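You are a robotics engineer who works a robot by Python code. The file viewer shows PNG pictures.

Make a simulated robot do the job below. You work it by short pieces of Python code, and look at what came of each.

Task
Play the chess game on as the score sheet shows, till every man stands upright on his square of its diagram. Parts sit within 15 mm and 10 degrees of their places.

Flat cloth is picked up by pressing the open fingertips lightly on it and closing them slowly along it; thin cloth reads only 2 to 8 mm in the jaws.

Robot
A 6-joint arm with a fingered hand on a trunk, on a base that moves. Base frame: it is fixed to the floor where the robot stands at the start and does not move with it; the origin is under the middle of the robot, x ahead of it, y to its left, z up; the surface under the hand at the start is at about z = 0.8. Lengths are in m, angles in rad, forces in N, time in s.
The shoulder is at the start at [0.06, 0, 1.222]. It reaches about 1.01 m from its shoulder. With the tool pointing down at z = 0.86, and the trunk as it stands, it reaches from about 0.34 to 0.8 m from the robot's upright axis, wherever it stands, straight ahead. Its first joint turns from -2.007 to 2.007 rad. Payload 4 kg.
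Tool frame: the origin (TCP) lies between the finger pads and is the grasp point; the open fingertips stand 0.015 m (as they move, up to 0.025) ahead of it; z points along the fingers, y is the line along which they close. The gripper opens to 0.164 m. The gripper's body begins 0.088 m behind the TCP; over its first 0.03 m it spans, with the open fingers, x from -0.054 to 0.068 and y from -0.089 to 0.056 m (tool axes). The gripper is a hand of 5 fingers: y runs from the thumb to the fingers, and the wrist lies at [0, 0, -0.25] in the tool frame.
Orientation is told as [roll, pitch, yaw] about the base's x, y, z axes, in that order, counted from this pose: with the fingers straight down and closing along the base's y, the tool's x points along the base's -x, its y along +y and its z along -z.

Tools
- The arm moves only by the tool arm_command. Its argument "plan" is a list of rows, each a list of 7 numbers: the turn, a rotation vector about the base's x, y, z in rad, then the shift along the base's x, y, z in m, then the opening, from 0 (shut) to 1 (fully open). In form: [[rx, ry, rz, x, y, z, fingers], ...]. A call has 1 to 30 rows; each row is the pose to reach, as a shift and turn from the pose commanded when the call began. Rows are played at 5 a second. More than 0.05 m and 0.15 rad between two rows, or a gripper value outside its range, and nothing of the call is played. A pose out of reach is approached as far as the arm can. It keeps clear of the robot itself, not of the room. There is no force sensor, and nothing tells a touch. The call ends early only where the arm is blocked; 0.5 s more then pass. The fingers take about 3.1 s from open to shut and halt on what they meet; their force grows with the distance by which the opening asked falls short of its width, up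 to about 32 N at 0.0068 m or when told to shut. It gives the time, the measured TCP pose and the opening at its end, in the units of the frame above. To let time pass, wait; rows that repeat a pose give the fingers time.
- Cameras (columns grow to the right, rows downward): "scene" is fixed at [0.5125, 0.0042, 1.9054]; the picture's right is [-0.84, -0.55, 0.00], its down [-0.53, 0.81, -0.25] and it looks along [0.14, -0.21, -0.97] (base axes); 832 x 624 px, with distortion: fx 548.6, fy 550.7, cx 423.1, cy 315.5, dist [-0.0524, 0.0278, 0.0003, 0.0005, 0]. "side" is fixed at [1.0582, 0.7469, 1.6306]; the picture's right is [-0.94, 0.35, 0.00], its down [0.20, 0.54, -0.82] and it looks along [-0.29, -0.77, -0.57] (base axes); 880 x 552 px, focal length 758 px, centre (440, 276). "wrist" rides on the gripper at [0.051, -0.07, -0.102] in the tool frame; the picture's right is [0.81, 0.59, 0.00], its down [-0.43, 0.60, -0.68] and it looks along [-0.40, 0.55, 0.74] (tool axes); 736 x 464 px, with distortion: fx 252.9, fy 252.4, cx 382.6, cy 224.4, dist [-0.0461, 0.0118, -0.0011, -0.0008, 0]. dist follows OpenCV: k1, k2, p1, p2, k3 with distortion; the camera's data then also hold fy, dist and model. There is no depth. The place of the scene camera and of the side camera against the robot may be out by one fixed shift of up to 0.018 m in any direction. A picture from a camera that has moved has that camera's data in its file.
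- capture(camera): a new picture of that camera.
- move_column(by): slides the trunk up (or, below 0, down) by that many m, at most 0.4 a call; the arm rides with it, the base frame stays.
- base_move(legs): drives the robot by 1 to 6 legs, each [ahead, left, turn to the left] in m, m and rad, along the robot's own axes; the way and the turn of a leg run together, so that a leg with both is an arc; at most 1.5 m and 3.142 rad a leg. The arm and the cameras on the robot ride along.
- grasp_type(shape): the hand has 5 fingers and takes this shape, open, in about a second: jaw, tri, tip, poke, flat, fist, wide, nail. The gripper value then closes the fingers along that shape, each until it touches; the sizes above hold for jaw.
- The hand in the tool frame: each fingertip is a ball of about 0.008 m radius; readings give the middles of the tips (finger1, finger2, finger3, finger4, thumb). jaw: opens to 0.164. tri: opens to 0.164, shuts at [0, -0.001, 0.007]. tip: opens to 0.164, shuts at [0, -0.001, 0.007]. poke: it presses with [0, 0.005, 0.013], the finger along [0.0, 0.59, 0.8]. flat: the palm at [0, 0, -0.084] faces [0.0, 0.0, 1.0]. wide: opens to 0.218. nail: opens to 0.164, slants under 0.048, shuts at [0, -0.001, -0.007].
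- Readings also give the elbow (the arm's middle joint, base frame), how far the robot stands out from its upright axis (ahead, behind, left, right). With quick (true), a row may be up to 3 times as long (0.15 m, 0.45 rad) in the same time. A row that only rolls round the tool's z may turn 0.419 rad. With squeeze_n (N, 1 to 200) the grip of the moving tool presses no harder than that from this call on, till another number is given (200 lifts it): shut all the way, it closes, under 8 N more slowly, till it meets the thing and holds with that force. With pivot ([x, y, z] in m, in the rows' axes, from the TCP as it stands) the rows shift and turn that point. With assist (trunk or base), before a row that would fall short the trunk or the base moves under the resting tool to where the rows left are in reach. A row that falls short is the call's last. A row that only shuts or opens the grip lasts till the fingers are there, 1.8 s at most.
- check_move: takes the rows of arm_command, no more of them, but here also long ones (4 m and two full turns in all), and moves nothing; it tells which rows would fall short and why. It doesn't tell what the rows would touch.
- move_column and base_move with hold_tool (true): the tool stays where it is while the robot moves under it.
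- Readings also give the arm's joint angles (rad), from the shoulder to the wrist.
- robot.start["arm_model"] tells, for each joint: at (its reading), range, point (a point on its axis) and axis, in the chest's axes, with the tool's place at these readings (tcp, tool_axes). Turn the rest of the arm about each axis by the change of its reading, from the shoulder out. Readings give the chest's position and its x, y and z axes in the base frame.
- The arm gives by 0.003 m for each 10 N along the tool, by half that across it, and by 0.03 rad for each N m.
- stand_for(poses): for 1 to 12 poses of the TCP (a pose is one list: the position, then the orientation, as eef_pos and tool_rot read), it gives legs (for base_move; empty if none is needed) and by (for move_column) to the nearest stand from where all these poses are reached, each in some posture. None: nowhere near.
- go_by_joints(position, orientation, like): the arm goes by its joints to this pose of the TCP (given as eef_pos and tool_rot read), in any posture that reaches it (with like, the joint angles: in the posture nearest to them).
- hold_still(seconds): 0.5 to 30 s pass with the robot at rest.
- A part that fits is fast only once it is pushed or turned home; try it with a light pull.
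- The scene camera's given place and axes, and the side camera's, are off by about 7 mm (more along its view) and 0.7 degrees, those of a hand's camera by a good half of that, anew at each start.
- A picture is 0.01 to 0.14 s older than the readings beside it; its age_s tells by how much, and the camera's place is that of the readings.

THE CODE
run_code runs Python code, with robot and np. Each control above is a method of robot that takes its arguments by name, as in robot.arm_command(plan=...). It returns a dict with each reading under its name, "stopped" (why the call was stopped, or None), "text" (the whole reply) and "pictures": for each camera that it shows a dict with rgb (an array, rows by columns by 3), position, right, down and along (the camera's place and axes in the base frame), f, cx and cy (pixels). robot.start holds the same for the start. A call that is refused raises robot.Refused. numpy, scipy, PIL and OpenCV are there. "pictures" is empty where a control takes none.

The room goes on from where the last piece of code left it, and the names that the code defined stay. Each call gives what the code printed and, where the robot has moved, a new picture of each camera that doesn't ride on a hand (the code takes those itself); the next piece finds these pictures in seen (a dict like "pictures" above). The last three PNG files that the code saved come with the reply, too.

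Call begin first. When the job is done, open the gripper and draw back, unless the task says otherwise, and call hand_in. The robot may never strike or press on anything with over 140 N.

Request:
begin()

```text
The code runs in /workdir/runs/start0.
time_s: 0.0
eef_pos: [0.2662, -0.3608, 1.1188]
tool_rot: [0.001, 0.001, 0.0]
grip_width: 0.1641
shape: jaw
fingertips: [[0.0854, -0.028, 0.0074], [0.0534, 0.0725, 0.0065], [-0.0527, 0.0737, 0.007], [-0.0853, -0.0282, 0.0063], [-0.0008, -0.09, 0.0064]]
joint angles: [1.051, 0.068, 0.0, 2.117, 0.0, 0.956, -2.621]
elbow: [0.0907, -0.0548, 1.5695]
trunk travel left (down, up): [-0.75, 0.24]
robot x, y, heading: [-0.0015, 0.0032, 0.001]
stands out: [0.364, 0.308, 0.308, 0.46]
chest position: [-0.0002, 0.0005, 1.2212]
chest axes: [[1.0, 0.0, -0.0003], [0.0, 1.0, 0.0002], [0.0003, -0.0002, 1.0]]
at 0 s; pictures: scene, side
```

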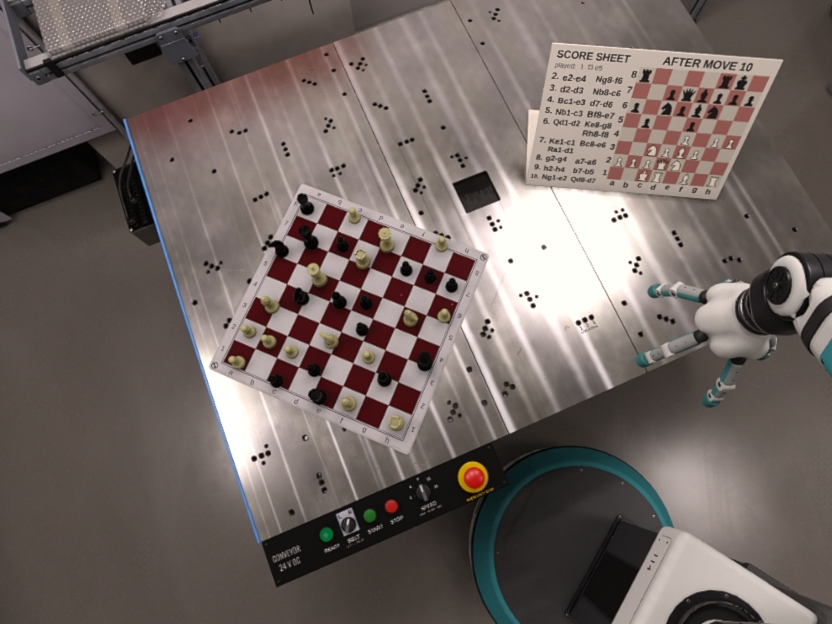

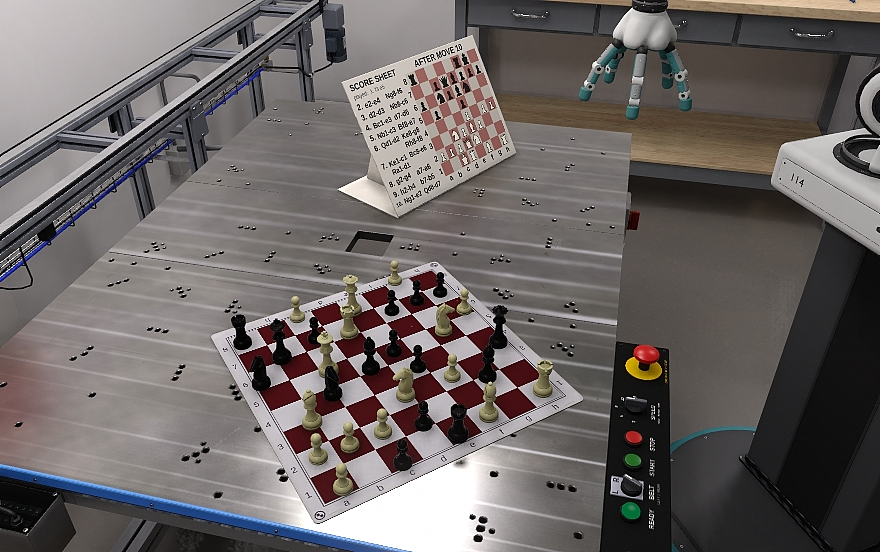

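```python
import cv2, time
from PIL import Image
print(robot.start.keys())
print({k:v for k,v in robot.start.items() if k not in ('pictures',)})
P0=robot.start['pictures']
for k,v in P0.items():
    print(k,{a:b for a,b in v.items() if a!='rgb'})
def crop(img,x0,y0,x1,y1,s,name):
    c=img[y0:y1,x0:x1]
    c=cv2.resize(c,None,fx=s,fy=s,interpolation=cv2.INTER_CUBIC)
    Image.fromarray(c).save(name)
crop(P0['scene']['rgb'],520,30,800,210,5,'a.png')
crop(P0['scene']['rgb'],200,170,500,460,4,'b.png')
crop(P0['side']['rgb'],200,245,600,530,3.5,'c.png')
```

```text
dict_keys(['stopped', 'text', 'time_s', 'eef_pos', 'tool_rot', 'grip_width', 'shape', 'fingertips', 'joint angles', 'elbow', 'trunk travel left (down, up)', 'robot x, y, heading', 'stands out', 'chest position', 'chest axes', 'pictures', 'arm_model'])
{'stopped': None, 'text': 'time_s: 0.0\neef_pos: [0.2662, -0.3608, 1.1188]\ntool_rot: [0.001, 0.001, 0.0]\ngrip_width: 0.1641\nshape: jaw\nfingertips: [[0.0854, -0.028, 0.0074], [0.0534, 0.0725, 0.0065], [-0.0527, 0.0737, 0.007], [-0.0853, -0.0282, 0.0063], [-0.0008, -0.09, 0.0064]]\njoint angles: [1.051, 0.068, 0.0, 2.117, 0.0, 0.956, -2.621]\nelbow: [0.0907, -0.0548, 1.5695]\ntrunk travel left (down, up): [-0.75, 0.24]\nrobot x, y, heading: [-0.0015, 0.0032, 0.001]\nstands out: [0.364, 0.308, 0.308, 0.46]\nchest position: [-0.0002, 0.0005, 1.2212]\nchest axes: [[1.0, 0.0, -0.0003], [0.0, 1.0, 0.0002], [0.0003, -0.0002, 1.0]]', 'time_s': 0.0, 'eef_pos': [0.2662, -0.3608, 1.1188], 'tool_rot': [0.001, 0.001, 0.0], 'grip_width': 0.1641, 'shape': 'jaw', 'fingertips': [[0.0854, -0.028, 0.0074], [0.0534, 0.0725, 0.0065], [-0.0527, 0.0737, 0.007], [-0.0853, -0.0282, 0.0063], [-0.0008, -0.09, 0.0064]], 'joint angles': [1.051, 0.068, 0.0, 2.117, 0.0, 0.956, -2.621], 'elbow':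 [0.0907, -0.0548, 1.5695], 'trunk travel left (down, up)': [-0.75, 0.24], 'robot x, y, heading': [-0.0015, 0.0032, 0.001], 'stands out': [0.364, 0.308, 0.308, 0.46], 'chest position': [-0.0002, 0.0005, 1.2212], 'chest axes': [[1.0, 0.0, -0.0003], [0.0, 1.0, 0.0002], [0.0003, -0.0002, 1.0]], 'arm_model': {'at': [1.05051, 0.06824, 0.0, 2.11674, -0.00017, 0.95661, -2.62131], 'range': [[-1.95477, 1.95477], [-0.31416, 2.70526], [0.0, 0.0], [0.03491, 2.56563], [-2.86234, 2.86234], [-1.41372, 1.41372], [-3.00197, 3.00197]], 'point': [[0.0597, 0.0003, -0.0997], [0.0597, 0.0003, 0.0003], [0.0632, -0.006, 0.1059], [0.0909, -0.0543, 0.3496], [0.1546, -0.1655, 0.307], [0.2663, -0.3604, 0.1486], [0.2663, -0.3604, 0.0786]], 'axis': [[0.0003, -0.0002, -1.0], [0.8677, 0.4971, 0.0001], [0.0, 0.0, 0.0], [0.8677, 0.4971, 0.0001], [0.4064, -0.7092, -0.5761], [0.8676, 0.4972, 0.0], [0.0002, -0.0003, -1.0]], 'slides': [False, False, False, False, False, False, False], 'tcp': [0.2663, -0.3605, -0.1014], 'tool_axes': [[-1.0, -0.0001, -0.0002], [-0.0001, 1.0, -0.0003], [0.0002, -0.0003, -1.0]]}}
scene {'position': array([0.5125, 0.0042, 1.9054]), 'right': array([-0.8382, -0.5454,  0.    ]), 'down': array([-0.5283,  0.8119, -0.2483]), 'along': array([ 0.1354, -0.2081, -0.9687]), 'f': 548.6, 'cx': 423.1, 'cy': 315.5, 'fy': 550.7, 'dist': array([-0.0524,  0.0278,  0.0003,  0.0005,  0.    ]), 'model': 'radial', 'age_s': 0.051}
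wrist {'position': array([ 0.2157, -0.4314,  1.2225]), 'right': array([-8.094e-01,  5.873e-01,  5.000e-04]), 'down': array([0.4325, 0.5953, 0.6772]), 'along': array([ 0.3975,  0.5482, -0.7359]), 'f': 252.9, 'cx': 382.6, 'cy': 224.4, 'fy': 252.4, 'dist': array([-0.0461,  0.0118, -0.0011, -0.0008,  0.    ]), 'model': 'radial', 'age_s': 0.041}
side {'position': array([1.0582, 0.7469, 1.6306]), 'right': array([-0.9362,  0.3515,  0.    ]), 'down': array([ 0.2015,  0.5366, -0.8194]), 'along': array([-0.288 , -0.7671, -0.5732]), 'f': 758.3, 'cx': 440.0, 'cy': 276.0, 'age_s': 0.072}
at 0 s; pictures: a.png, b.png, c.png
```

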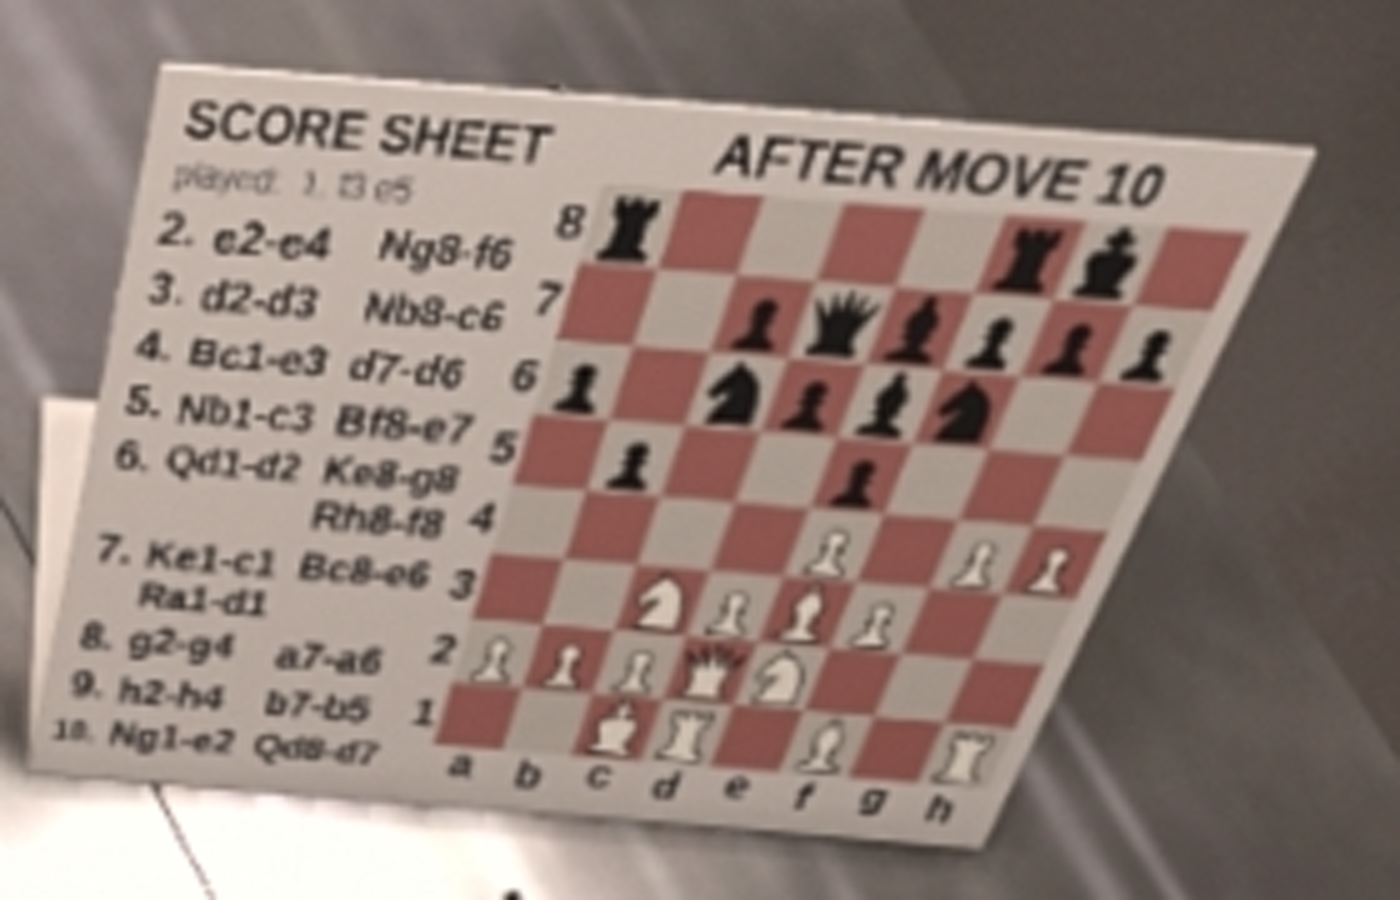

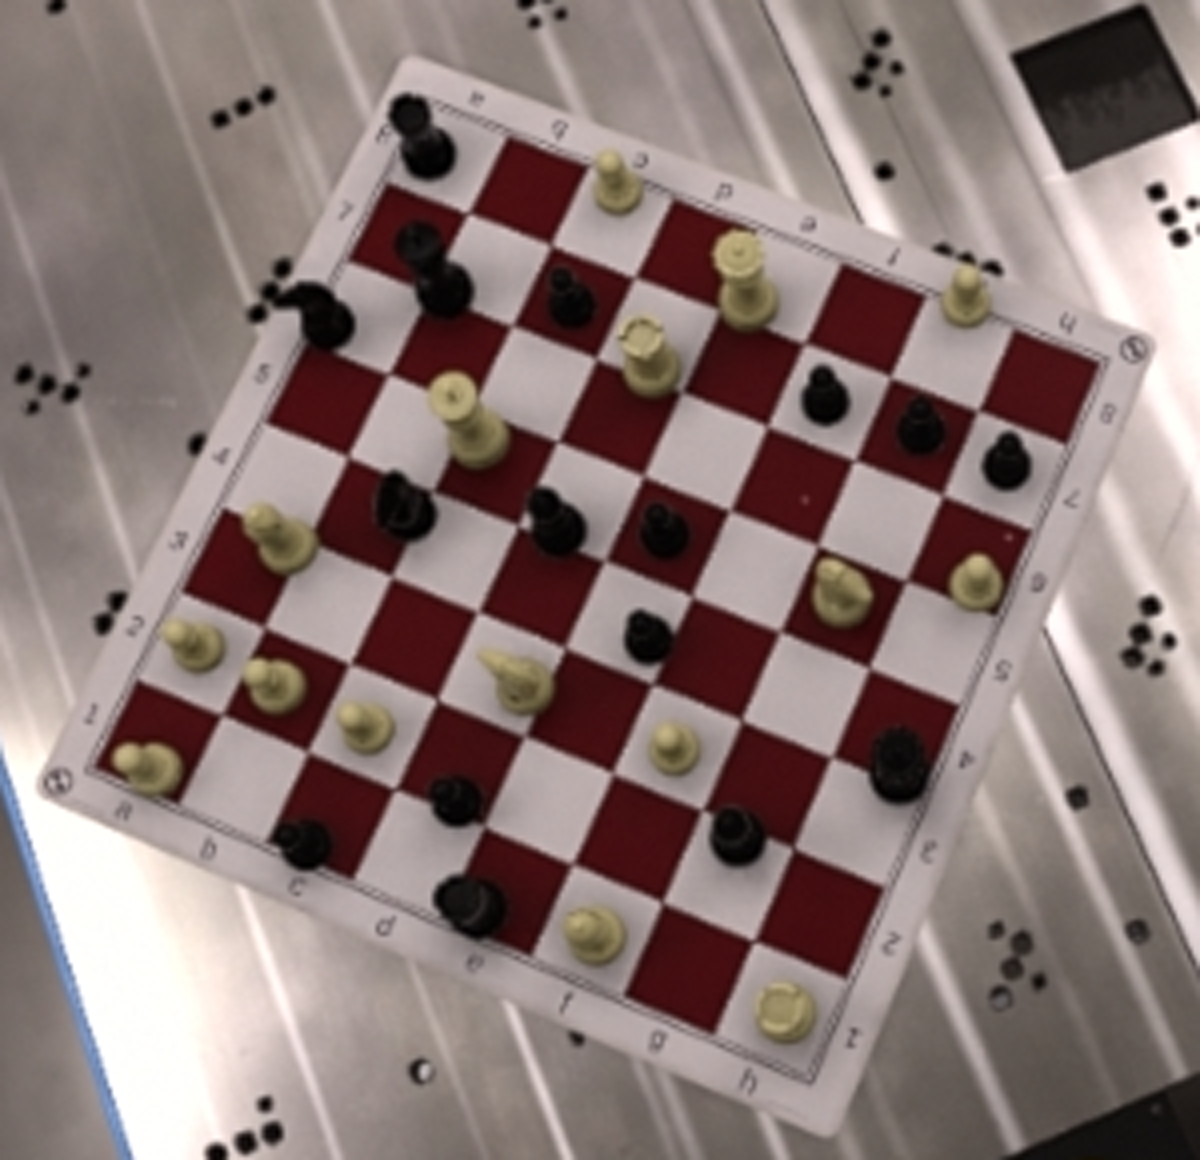

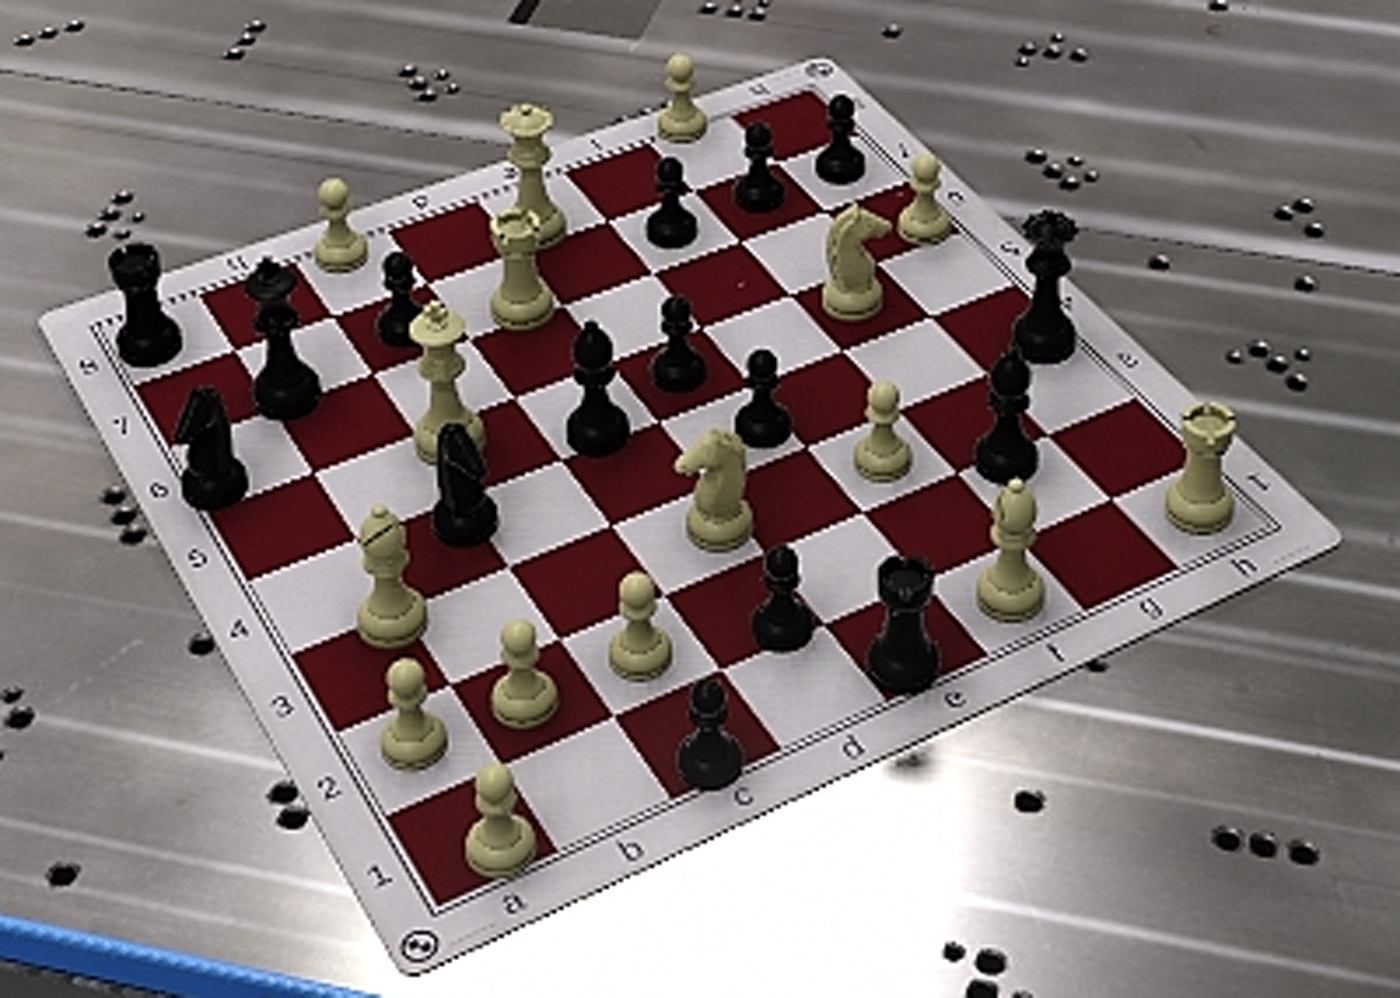

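```python
from scipy.spatial.transform import Rotation as Rot
from scipy.optimize import least_squares
import pickle
def camK(c):
    return np.array([[c['f'],0,c['cx']],[0,c.get('fy',c['f']),c['cy']],[0,0,1.]]), np.array(c.get('dist',np.zeros(5)),float)
def camR(c):
    R=np.array([c['right'],c['down'],c['along']],float)
    u,_,vt=np.linalg.svd(R); return u@vt
def proj(c,X):
    X=np.atleast_2d(np.array(X,float)); K,d=camK(c)
    Y=(X-np.array(c['position']))@camR(c).T
    x=Y[:,0]/Y[:,2]; y=Y[:,1]/Y[:,2]; r2=x*x+y*y
    k=1+d[0]*r2+d[1]*r2*r2+d[4]*r2**3
    xd=x*k+2*d[2]*x*y+d[3]*(r2+2*x*x); yd=y*k+d[2]*(r2+2*y*y)+2*d[3]*x*y
    return np.c_[K[0,0]*xd+K[0,2],K[1,1]*yd+K[1,2]]
def rays(c,uv):
    K,d=camK(c)
    n=cv2.undistortPointsIter(np.array(uv,float).reshape(-1,1,2),K,d,None,None,(cv2.TERM_CRITERIA_COUNT|cv2.TERM_CRITERIA_EPS,50,1e-10)).reshape(-1,2)
    r=np.c_[n,np.ones(len(n))]@camR(c); return r/np.linalg.norm(r,axis=1)[:,None]
def onz(c,uv,z):
    r=rays(c,uv); p=np.array(c['position']); return p+r*((z-p[2])/r[:,2])[:,None]
def tri(cs,uvs):
    A=np.zeros((3,3));b=np.zeros(3)
    for c,uv in zip(cs,uvs):
        r=rays(c,[uv])[0]; M=np.eye(3)-np.outer(r,r); A+=M; b+=M@np.array(c['position'])
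    return np.linalg.solve(A,b)
sc=P0['scene']; sd=P0['side']
# corners a1,h1,h8,a8
cs_=np.array([[97,766],[808,1068],[1100,362],[427,108]])/4+[200,170]-0.375
cd_=np.array([[438,905],[1265,524],[810,92],[102,328]])/3.5+[200,245]-0.36
for a,b in zip(cs_,cd_): print(tri([sc,sd],[a,b]))
print(onz(sc,cs_,0.8)); print(onz(sd,cd_,0.8))
Image.fromarray(P0['wrist']['rgb']).resize((1472,928)).save('a.png')
```

```text
[0.96678949 0.06917768 0.78581168]
[ 0.57005263 -0.00490305  0.78941657]
[ 0.64407905 -0.40061816  0.78860687]
[ 1.04043898 -0.32441375  0.79083093]
[[ 0.95714735  0.07026086  0.8       ]
 [ 0.56849616 -0.00410084  0.8       ]
 [ 0.6411143  -0.39535525  0.8       ]
 [ 1.03124458 -0.31918347  0.8       ]]
[[ 0.97156642  0.07758983  0.8       ]
 [ 0.57716638  0.0037923   0.8       ]
 [ 0.65098339 -0.38674316  0.8       ]
 [ 1.0443517  -0.31751445  0.8       ]]
at 0 s; pictures: a.png
```

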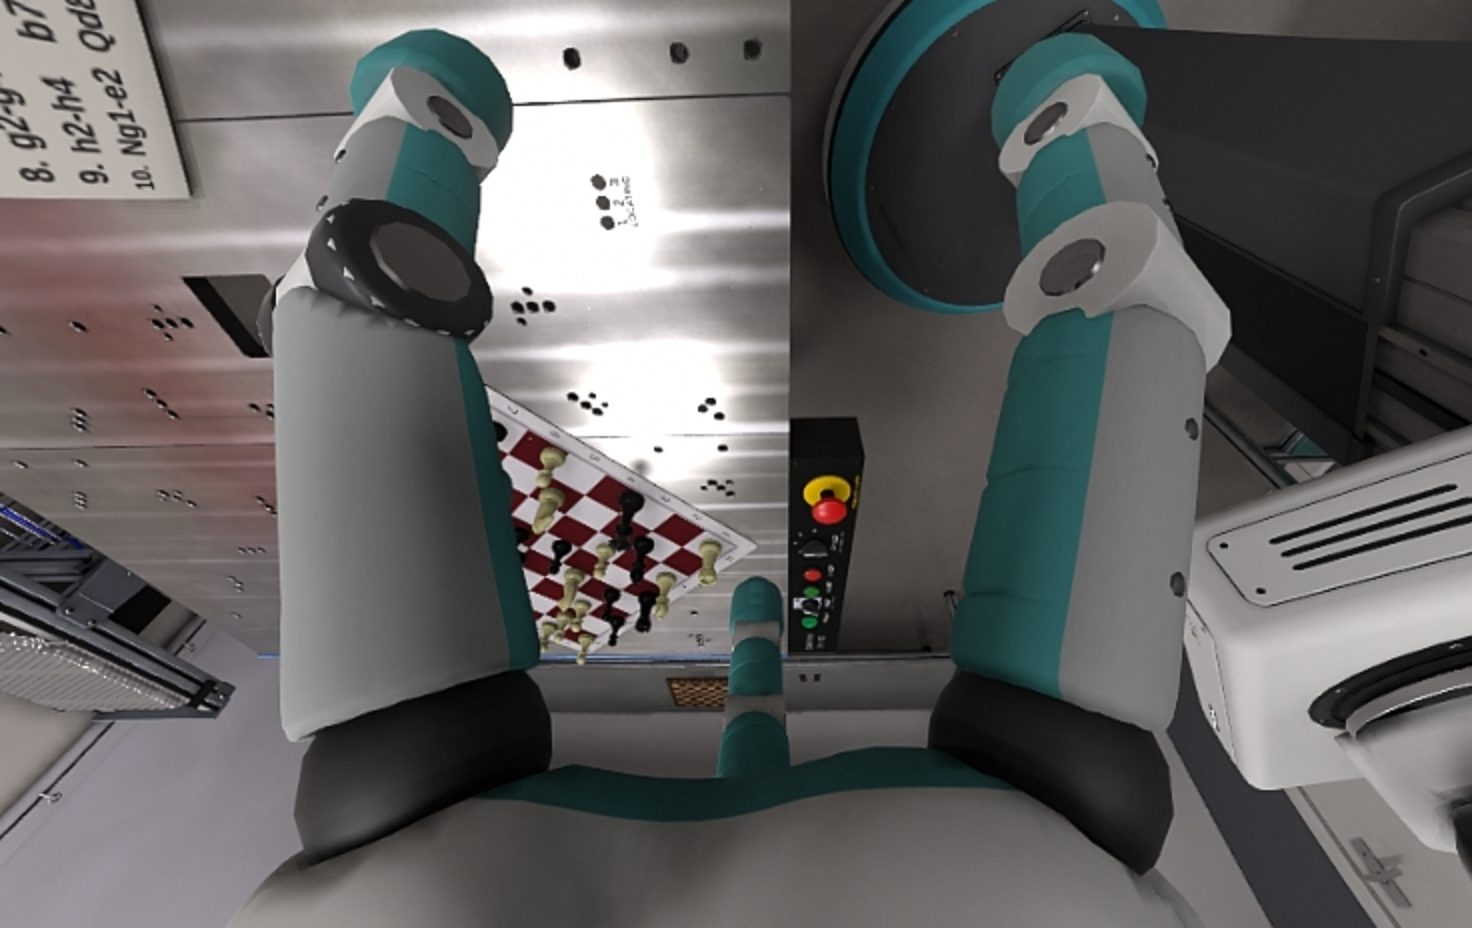

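```python
print('table corners',onz(sc,[[125,120],[260,540],[510,435],[650,375],[276,586],[508,483],[490,443]],0.79))
print('chest',tri([sc,sd],[[668,528],[775,148]]))
r=robot.grasp_type(shape='tip'); print(r['text'])
ims=[]
def cap(n): return robot.capture(camera=n)['pictures'][n]
for op in [1,0.4,0.25,0.1]:
    r=robot.arm_command(plan=[[0,0,0,0,0,0,op]]*2)
    print(op,r['grip_width'],r['fingertips'],r['time_s'],list(r['pictures'].keys()))
    s=cap('side'); w=cap('wrist'); c=cap('scene')
    a=cv2.resize(s['rgb'][0:140,560:720],None,fx=3.3,fy=3.3,interpolation=cv2.INTER_CUBIC)[:462]
    b=cv2.resize(c['rgb'][250:420,610:800],(516,462),interpolation=cv2.INTER_CUBIC)
    ims.append(np.hstack([a,b,w['rgb'][:462]]))
Image.fromarray(np.vstack(ims[:2])).save('a.png');Image.fromarray(np.vstack(ims[2:])).save('b.png')
```

```text
table corners [[ 1.51602653 -0.24941145  0.79      ]
 [ 0.68930987  0.30717184  0.79      ]
 [ 0.38948461 -0.12450415  0.79      ]
 [ 0.20824771 -0.38462862  0.79      ]
 [ 0.61496818  0.35614698  0.79      ]
 [ 0.3453775  -0.04349406  0.79      ]
 [ 0.41490447 -0.08952903  0.79      ]]
chest [ 0.17434107 -0.09807814  1.10755881]
time_s: 0.9
eef_pos: [0.2661, -0.3608, 1.1188]
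tool_rot: [0.001, 0.001, 0.0]
grip_width: 0.1641
shape: tip
fingertips: [[0.1101, -0.0361, -0.0097], [0.0534, 0.0725, 0.0065], [-0.0527, 0.0737, 0.007], [-0.1096, -0.0359, -0.009], [-0.0008, -0.09, 0.0064]]
joint angles: [1.051, 0.068, 0.0, 2.117, 0.0, 0.956, -2.621]
elbow: [0.0907, -0.0548, 1.5695]
trunk travel left (down, up): [-0.75, 0.24]
robot x, y, heading: [-0.0015, 0.0032, 0.001]
stands out: [0.39, 0.308, 0.308, 0.46]
chest position: [-0.0002, 0.0005, 1.2212]
chest axes: [[1.0, 0.0, -0.0003], [0.0, 1.0, 0.0002], [0.0003, -0.0002, 1.0]]
1 0.1639 [[0.1125, -0.0364, -0.011], [0.0534, 0.0725, 0.0065], [-0.0527, 0.0737, 0.007], [-0.113, -0.036, -0.0109], [-0.0008, -0.09, 0.0064]] 1.4 []
0.4 0.0637 [[0.1103, -0.0357, -0.0095], [0.0223, 0.0326, 0.0063], [-0.0231, 0.0334, 0.0061], [-0.1106, -0.0363, -0.0098], [0.0001, -0.0397, 0.0072]] 4.2 []
0.25 0.0401 [[0.1081, -0.0352, -0.0061], [0.0173, 0.0227, 0.0071], [-0.0171, 0.0229, 0.0068], [-0.1084, -0.0352, -0.0075], [-0.0001, -0.0276, 0.007]] 5.8 []
0.1 0.0152 [[0.1118, -0.0362, -0.0091], [0.0089, 0.0129, 0.0073], [-0.0091, 0.014, 0.0074], [-0.1109, -0.0365, -0.0094], [-0.0003, -0.0159, 0.0064]] 7.3 []
at 7 s; pictures: scene, side, a.png, b.png
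```

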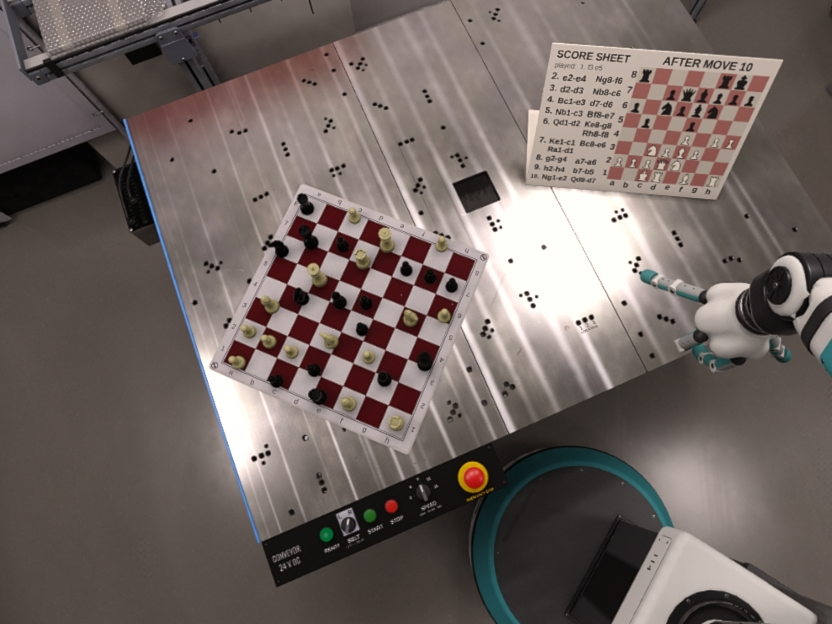

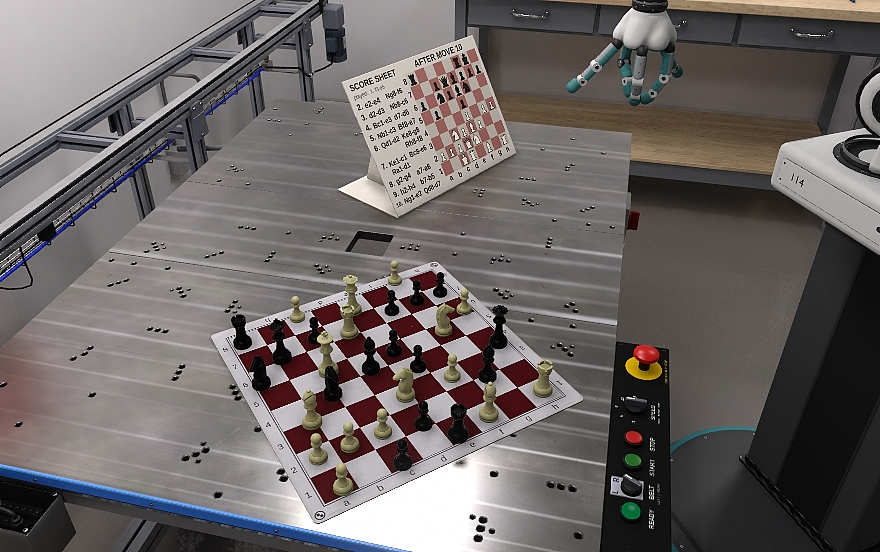

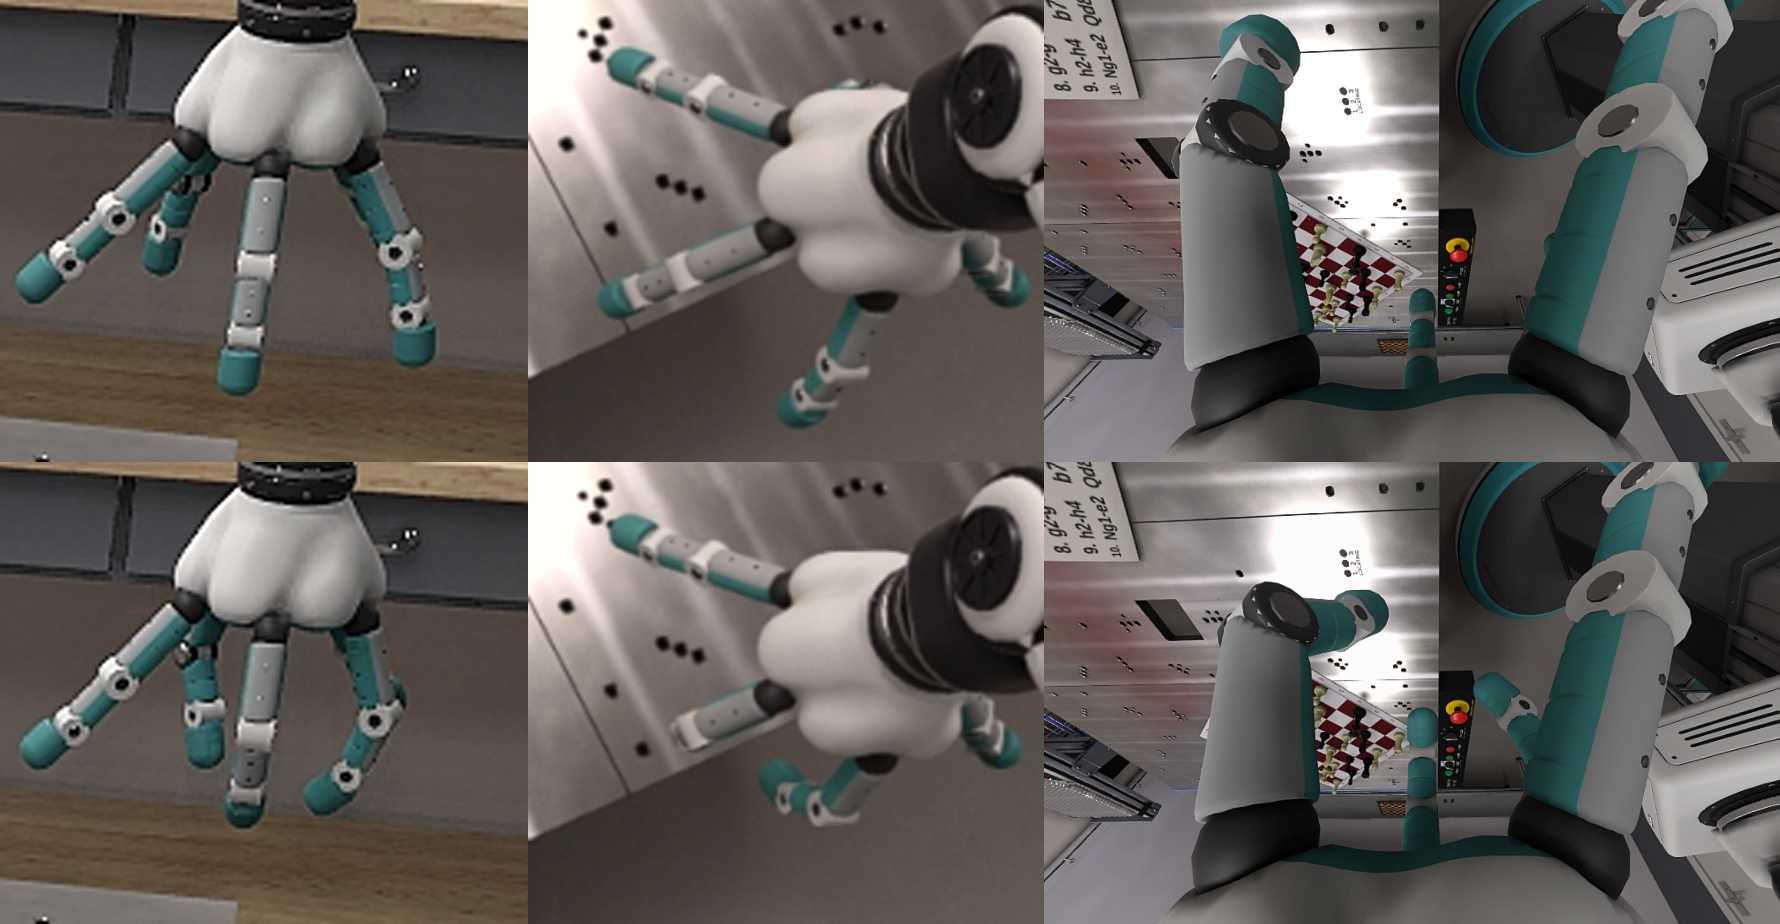

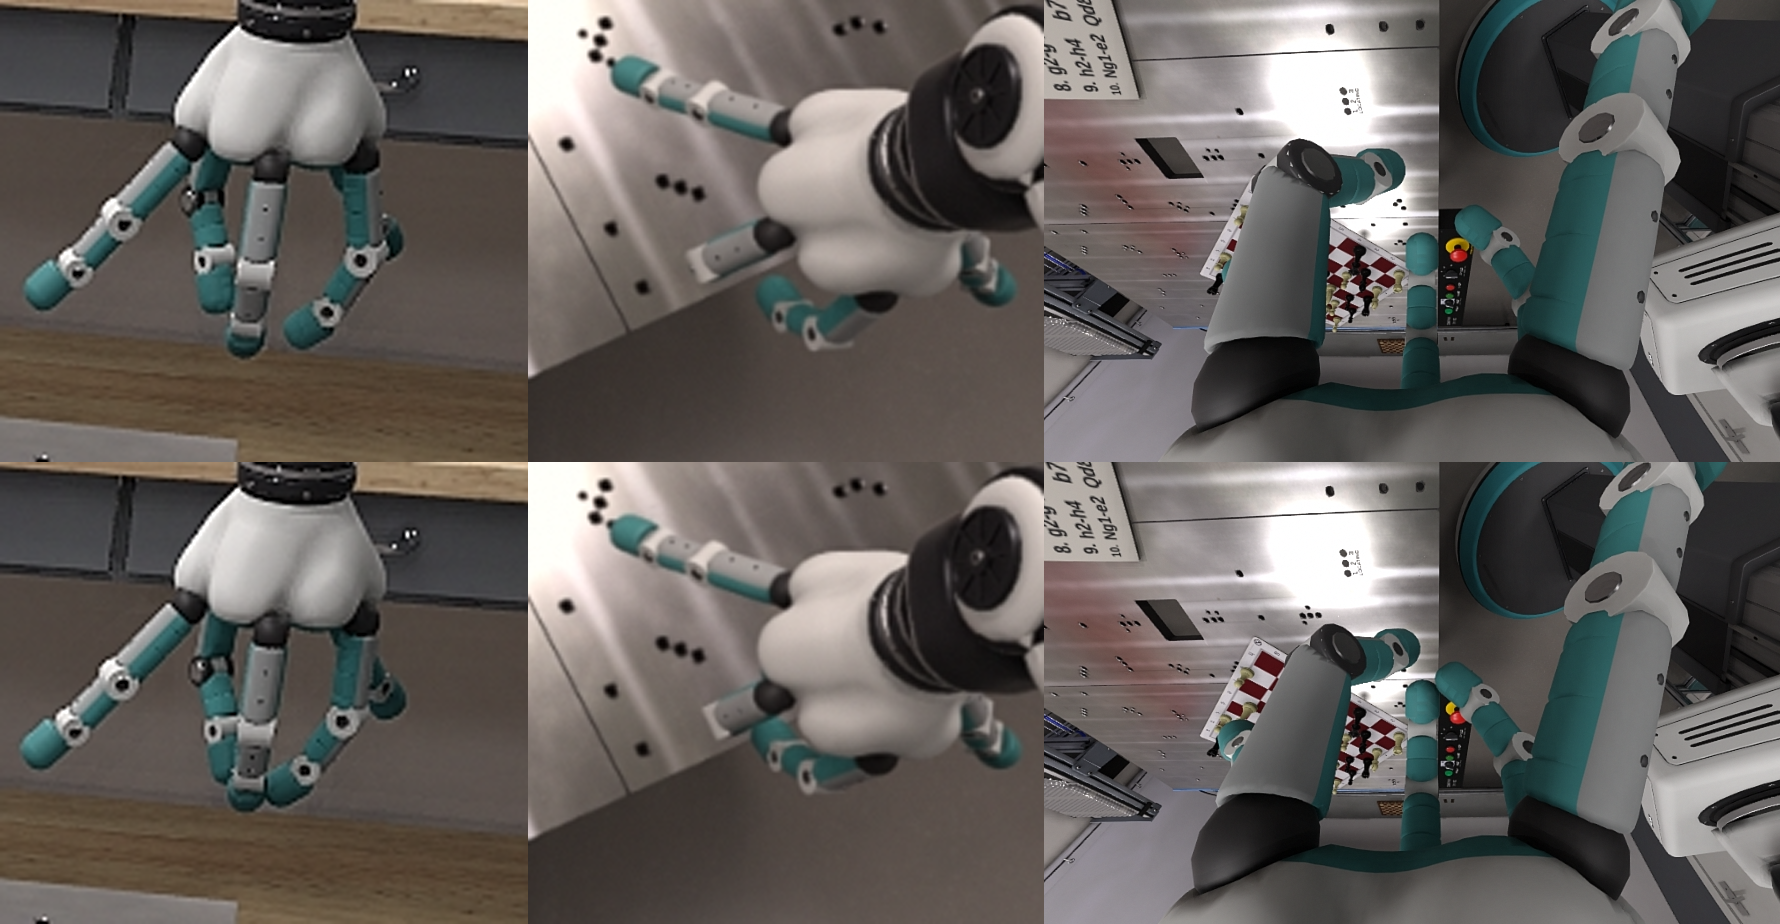

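```python
R0=np.diag([-1.,1,-1])
def Rof(rpy): return Rot.from_euler('xyz',rpy).as_matrix()@R0
def rpyof(R): return Rot.from_matrix(R@R0.T).as_euler('xyz')
class S: pass
S.p=np.array(r['eef_pos']); S.R=Rof([0,0,0]); S.op=0.1; S.last=r
def rows_to(p,R=None,op=None,step=0.04,astep=0.13,p0=None,Rs=None,base=None):
    pb,Rb=(S.p,S.R) if base is None else base
    p0=S.p if p0 is None else p0; Rs=S.R if Rs is None else Rs
    R=Rs if R is None else R; op=S.op if op is None else op
    p=np.array(p,float); rv=Rot.from_matrix(R@Rs.T).as_rotvec()
    n=int(max(1,np.ceil(np.linalg.norm(p-p0)/step),np.ceil(np.linalg.norm(rv)/astep)))
    return [(p0+(p-p0)*k/n,Rot.from_rotvec(rv*k/n).as_matrix()@Rs,op) for k in range(1,n+1)]
def play(poses,**kw):
    r=None
    for i in range(0,len(poses),30):
        ch=poses[i:i+30]
        plan=[[*map(float,Rot.from_matrix(R@S.R.T).as_rotvec()),*map(float,p-S.p),float(o)] for p,R,o in ch]
        r=robot.arm_command(plan=plan,**kw); S.last=r
        S.p,S.R,S.op=ch[-1][0].copy(),ch[-1][1].copy(),ch[-1][2]
        e=np.linalg.norm(np.array(r['eef_pos'])-S.p)
        if r['stopped'] or e>0.008:
            print('STOP',r['stopped'],e,r['text'])
            S.p=np.array(r['eef_pos']); S.R=Rof(r['tool_rot'])
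            raise RuntimeError('stopped')
    return r
def goto(p,R=None,op=None,step=0.04,astep=0.13,**kw): return play(rows_to(p,R,op,step,astep),**kw)
def check(poses):
    plan=[[*map(float,Rot.from_matrix(R@S.R.T).as_rotvec()),*map(float,p-S.p),float(o)] for p,R,o in poses]
    return robot.check_move(plan=plan)
def grip(op,n=1,**kw): return play([(S.p,S.R,op)]*n,**kw)
def brief(r=None):
    r=r or S.last; print('t',r['time_s'],'pos',r['eef_pos'],'rot',r['tool_rot'],'w',r['grip_width'],'q',r['joint angles'],'trunk',r['trunk travel left (down, up)'])
# tool pointing forward (+x), tool y horizontal
Rf=Rot.from_rotvec([0,-1.35,0]).as_matrix()@R0
print(Rf)
Rm=Rot.from_rotvec([0,-0.5,0]).as_matrix()@R0
print(check([(np.array([0.55,-0.1,1.25]),Rm,0.1),(np.array([0.66,-0.05,1.5]),Rf,0.1)])['text'])
```

```text
[[-0.21900669  0.          0.97572336]
 [ 0.          1.          0.        ]
 [-0.97572336  0.         -0.21900669]]
every row is in reach
fingertips at the last pose, as now bent (base frame): [[0.627, -0.086, 1.395], [0.665, -0.037, 1.491], [0.669, -0.037, 1.509], [0.676, -0.086, 1.612], [0.667, -0.066, 1.5]]
at 7 s; pictures: scene, side
```

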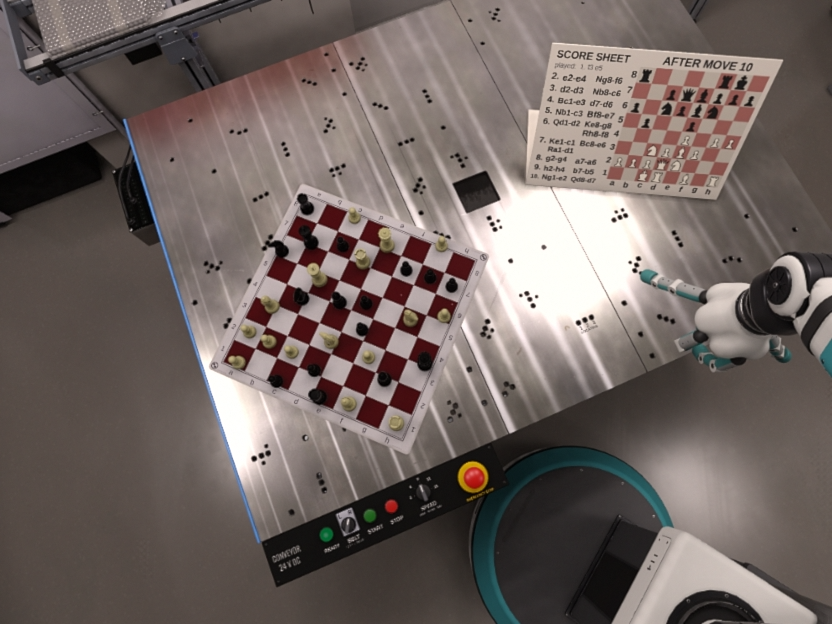

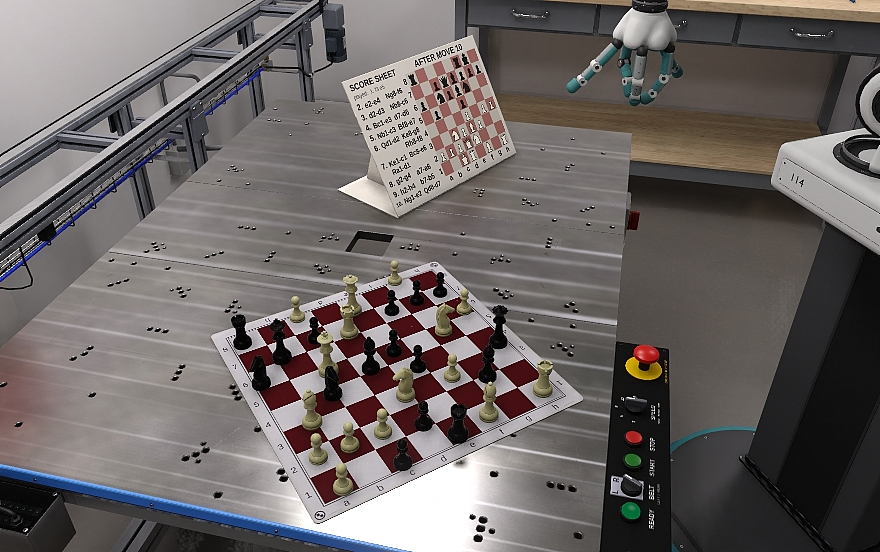

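```python
pt=np.array([0.66,-0.05,1.5]); 
v=sc['position']-(pt-np.array([0.04,0,0])); v/=np.linalg.norm(v)
zt=np.array([1.,0,0]); zt-=v*(zt@v); zt/=np.linalg.norm(zt)
w=np.cross(zt,v)
a=np.radians(144)
xt=np.cos(a)*v-np.sin(a)*w; yt=np.cross(zt,xt)
Rf=np.c_[xt,yt,zt]; print(Rf, Rf.T@v)
ck=check([(np.array([0.55,-0.1,1.25]),Rm,0.1),(pt,Rf,0.1)]); print(ck['text'])
if 'every row' in ck['text']:
    goto([0.55,-0.1,1.25],Rm); goto(pt,Rf); brief()
    HS={}
    for op in [0.05,0.15,0.25]:
        r=grip(op,2); HS[('tip',op)]=(r,cap('scene'),cap('wrist')); print(op,r['grip_width'],r['fingertips'])
```

```text
[[ 0.20565064 -0.14941394  0.96715215]
 [ 0.47891531  0.87721458  0.03368534]
 [-0.85343303  0.45625656  0.25195637]] [-8.09016994e-01  5.87785252e-01 -1.44170382e-17]
would fall short: row 2 (row 2: joint 2, 6 at its end (1 is at the shoulder); short by 0.111 m and 0.559 rad; another posture of the arm reaches the last pose; with assist the robot looks for a place from which the rows are in reach)
fingertips at the last pose, as now bent (base frame): [[0.68, -0.029, 1.388], [0.667, -0.034, 1.501], [0.663, -0.043, 1.517], [0.634, -0.135, 1.577], [0.67, -0.064, 1.496]]
at 7 s; pictures: scene, side
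```

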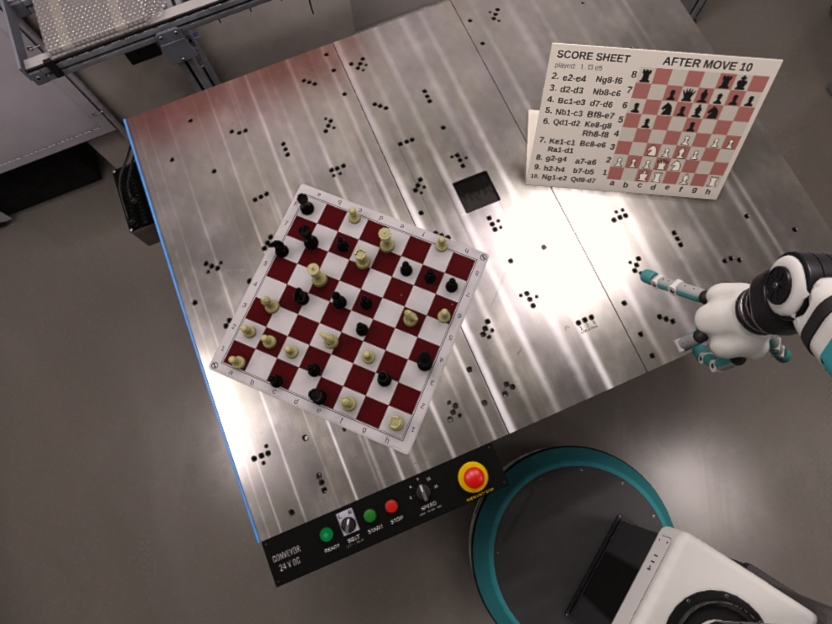

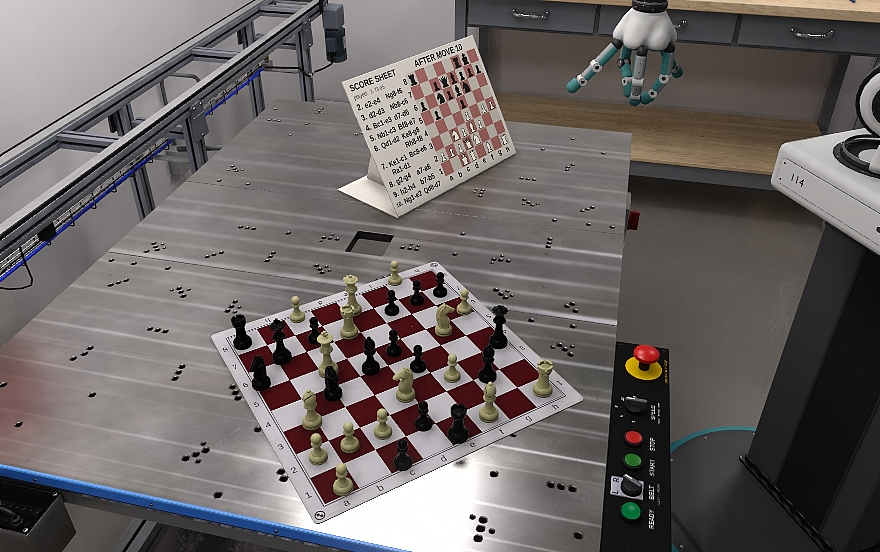

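```python
AM=robot.start['arm_model']; q0=np.array(AM['at']); JP=np.array(AM['point']); JA=np.array(AM['axis']); JR=np.array(AM['range'])
def fk(q,chest=None):
    R=np.eye(3); t=np.zeros(3); pts=[]
    for i in range(7):
        pts.append(R@JP[i]+t)
        if i==2: continue
        Ri=Rot.from_rotvec(JA[i]/np.linalg.norm(JA[i])*(q[i]-q0[i])).as_matrix()
        t=t+R@(JP[i]-Ri@JP[i]); R=R@Ri
    p=R@np.array(AM['tcp'])+t; Rt=R@np.array(AM['tool_axes']).T
    cp,cR=chest if chest is not None else (np.array(S.last['chest position']),np.array(S.last['chest axes']).T)
    return cp+cR@p,cR@Rt,[cp+cR@x for x in pts]
IDX=[0,1,3,4,5,6]
def ik(p,R,qs=None,chest=None):
    qs=np.array(S.last['joint angles'] if qs is None else qs,float)
    def f(x):
        q=qs.copy(); q[IDX]=x; pp,RR,_=fk(q,chest)
        return np.r_[pp-p,0.2*Rot.from_matrix(RR@R.T).as_rotvec()]
    s=least_squares(f,qs[IDX]); q=qs.copy(); q[IDX]=s.x
    m=min(min(q[i]-JR[i,0],JR[i,1]-q[i]) for i in IDX)
    return q,np.linalg.norm(s.fun),m
print(fk(S.last['joint angles'])[:2])
def viewpose(pt,ang=144,z0=[1.,0,0]):
    v=sc['position']-(pt-0.04*np.array(z0)); v/=np.linalg.norm(v)
    zt=np.array(z0,float); zt-=v*(zt@v); zt/=np.linalg.norm(zt); w=np.cross(zt,v); a=np.radians(ang)
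    xt=np.cos(a)*v-np.sin(a)*w; return np.c_[xt,np.cross(zt,xt),zt]
for pt in [[0.66,-0.05,1.55],[0.72,-0.05,1.58],[0.75,-0.05,1.6],[0.7,-0.05,1.6],[0.8,-0.1,1.55]]:
    pt=np.array(pt); print(pt,ik(pt,viewpose(pt),[0,0,0,1.5,0,0,-1.5]))
```

```text
(array([ 0.26595253, -0.36011541,  1.1196561 ]), array([[-9.99999702e-01,  7.97970802e-04,  3.13578656e-04],
       [ 7.97920394e-04,  9.99999604e-01, -5.43020128e-04],
       [-3.14041851e-04, -5.42749753e-04, -9.99999933e-01]]))
[ 0.66 -0.05  1.55] (array([ 0.1689063 , -0.19018387,  0.        ,  2.09564275, -0.34007699,
       -0.65640012, -0.76558173]), np.float64(3.438051296647536e-15), np.float64(0.12397613303975441))
[ 0.72 -0.05  1.58] (array([ 0.15719715,  0.03290681,  0.        ,  1.89378439, -0.28709007,
       -0.85134898, -0.825944  ]), np.float64(6.014121668813356e-11), np.float64(0.3470668074086568))
[ 0.75 -0.05  1.6 ] (array([ 0.15354455,  0.14890372,  0.        ,  1.75833697, -0.28044879,
       -0.92886268, -0.83688626]), np.float64(2.5258729277341754e-11), np.float64(0.4630637175670257))
[ 0.7  -0.05  1.6 ] (array([ 0.16609043, -0.04627764,  0.        ,  1.91469502, -0.32533652,
       -0.77321943, -0.79253648]), np.float64(1.5927439764076632e-10), np.float64(0.26788235986180664))
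[ 0.8  -0.1   1.55] (array([ 0.25671761,  0.36627913,  0.        ,  1.60078729, -0.43138849,
       -1.04779233, -0.80803051]), np.float64(1.8154120442599736e-08), np.float64(0.36592766906143614))
at 7 s; pictures: none, as the robot has not moved
```

```python
def gojoint(p,R,q):
    r=robot.go_by_joints(position=[float(x) for x in p],orientation=[float(x) for x in rpyof(R)],like=[float(x) for x in q]); S.last=r
    e=np.linalg.norm(np.array(r['eef_pos'])-p)
    if r['stopped'] or e>0.006:
        print(r['text']); S.p=np.array(r['eef_pos']); S.R=Rof(r['tool_rot']); raise RuntimeError('stopped')
    S.p=np.array(p,float); S.R=R.copy(); return r
pt=np.array([0.72,-0.05,1.57]); Rf=viewpose(pt); q,_,m=ik(pt,Rf,[0,0,0,1.5,0,0,-1.5])
gojoint(pt,Rf,q); brief()
HS={}
for sh in ['tip','tri','nail','jaw']:
    if sh!='tip': robot.grasp_type(shape=sh)
    for op in [0.25,0.15,0.08]:
        r=grip(op,2); HS[(sh,op)]=(r,cap('scene'),cap('wrist')); print(sh,op,r['grip_width'],r['fingertips'])
c0=proj(sc,pt-0.04*Rf[:,2])[0].astype(int); print(c0)
def tile(k): 
    im=HS[k][1]['rgb']; 
    return cv2.resize(im[max(0,c0[1]-130):c0[1]+130,c0[0]-130:c0[0]+130],None,fx=2,fy=2,interpolation=cv2.INTER_CUBIC)
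Image.fromarray(np.vstack([np.hstack([tile((sh,op)) for op in [0.25,0.15,0.08]]) for sh in ['tip','tri']])).save('a.png')
Image.fromarray(np.vstack([np.hstack([tile((sh,op)) for op in [0.25,0.15,0.08]]) for sh in ['nail','jaw']])).save('b.png')
```

```text
t 11.6 pos [0.7192, -0.0499, 1.5706] rot [2.407, -0.944, -2.23] w 0.0152 q [0.155, 0.028, 0.0, 1.92, -0.274, -0.857, -0.836] trunk [-0.75, 0.24]
tip 0.25 0.0397 [[0.1118, -0.0362, -0.0091], [0.016, 0.0231, 0.0072], [-0.0163, 0.0236, 0.007], [-0.1109, -0.0365, -0.0094], [0.0004, -0.0288, 0.0068]]
tip 0.15 0.0228 [[0.1118, -0.0362, -0.0091], [0.0105, 0.0158, 0.0069], [-0.0115, 0.0161, 0.0075], [-0.1109, -0.0365, -0.0094], [0.0003, -0.0188, 0.0058]]
tip 0.08 0.0125 [[0.1125, -0.0363, -0.0093], [0.0093, 0.0116, 0.0074], [-0.0091, 0.0116, 0.0059], [-0.1121, -0.0364, -0.0096], [0.0002, -0.0142, 0.0062]]
tri 0.25 0.0414 [[0.108, -0.0353, -0.0065], [0.0158, 0.0232, 0.0056], [-0.0155, 0.0232, 0.0063], [-0.1086, -0.0346, -0.007], [-0.0005, -0.0274, 0.0059]]
tri 0.15 0.0229 [[0.1115, -0.0356, -0.0101], [0.011, 0.0145, 0.0055], [-0.0116, 0.0156, 0.0064], [-0.1103, -0.0359, -0.0088], [0.0002, -0.02, 0.0068]]
tri 0.08 0.0134 [[0.1115, -0.0356, -0.0101], [0.0076, 0.0112, 0.0059], [-0.0087, 0.0121, 0.0057], [-0.1106, -0.0358, -0.009], [0.0001, -0.0143, 0.0065]]
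nail 0.25 0.0393 [[0.113, -0.0371, -0.0111], [0.0156, 0.0223, -0.007], [-0.0164, 0.0227, -0.0074], [-0.1106, -0.0358, -0.009], [0.0002, -0.028, -0.0068]]
nail 0.15 0.0233 [[0.113, -0.0371, -0.0111], [0.011, 0.0147, -0.0077], [-0.0113, 0.0154, -0.0082], [-0.1106, -0.0358, -0.009], [-0.0005, -0.0205, -0.0084]]
nail 0.08 0.0137 [[0.113, -0.0371, -0.0111], [0.0074, 0.0112, -0.0081], [-0.0088, 0.012, -0.0078], [-0.1063, -0.0353, -0.0062], [0.0002, -0.0151, -0.0079]]
jaw 0.25 0.0398 [[0.0257, -0.0094, 0.0064], [0.0162, 0.0231, 0.007], [-0.0171, 0.0233, 0.0069], [-0.0261, -0.0087, 0.007], [-0.0001, -0.0292, 0.0071]]
jaw 0.15 0.0254 [[0.0161, -0.0072, 0.0054], [0.0102, 0.0141, 0.0057], [-0.0099, 0.0141, 0.0065], [-0.0163, -0.0047, 0.0044], [0.0001, -0.0194, 0.0054]]
jaw 0.08 0.0132 [[0.0127, -0.0044, 0.0072], [0.0073, 0.0115, 0.0068], [-0.0083, 0.0113, 0.0073], [-0.0135, -0.0035, 0.0065], [-0.0008, -0.0142, 0.0066]]
[259 243]
at 36 s; pictures: scene, side, a.png, b.png
```

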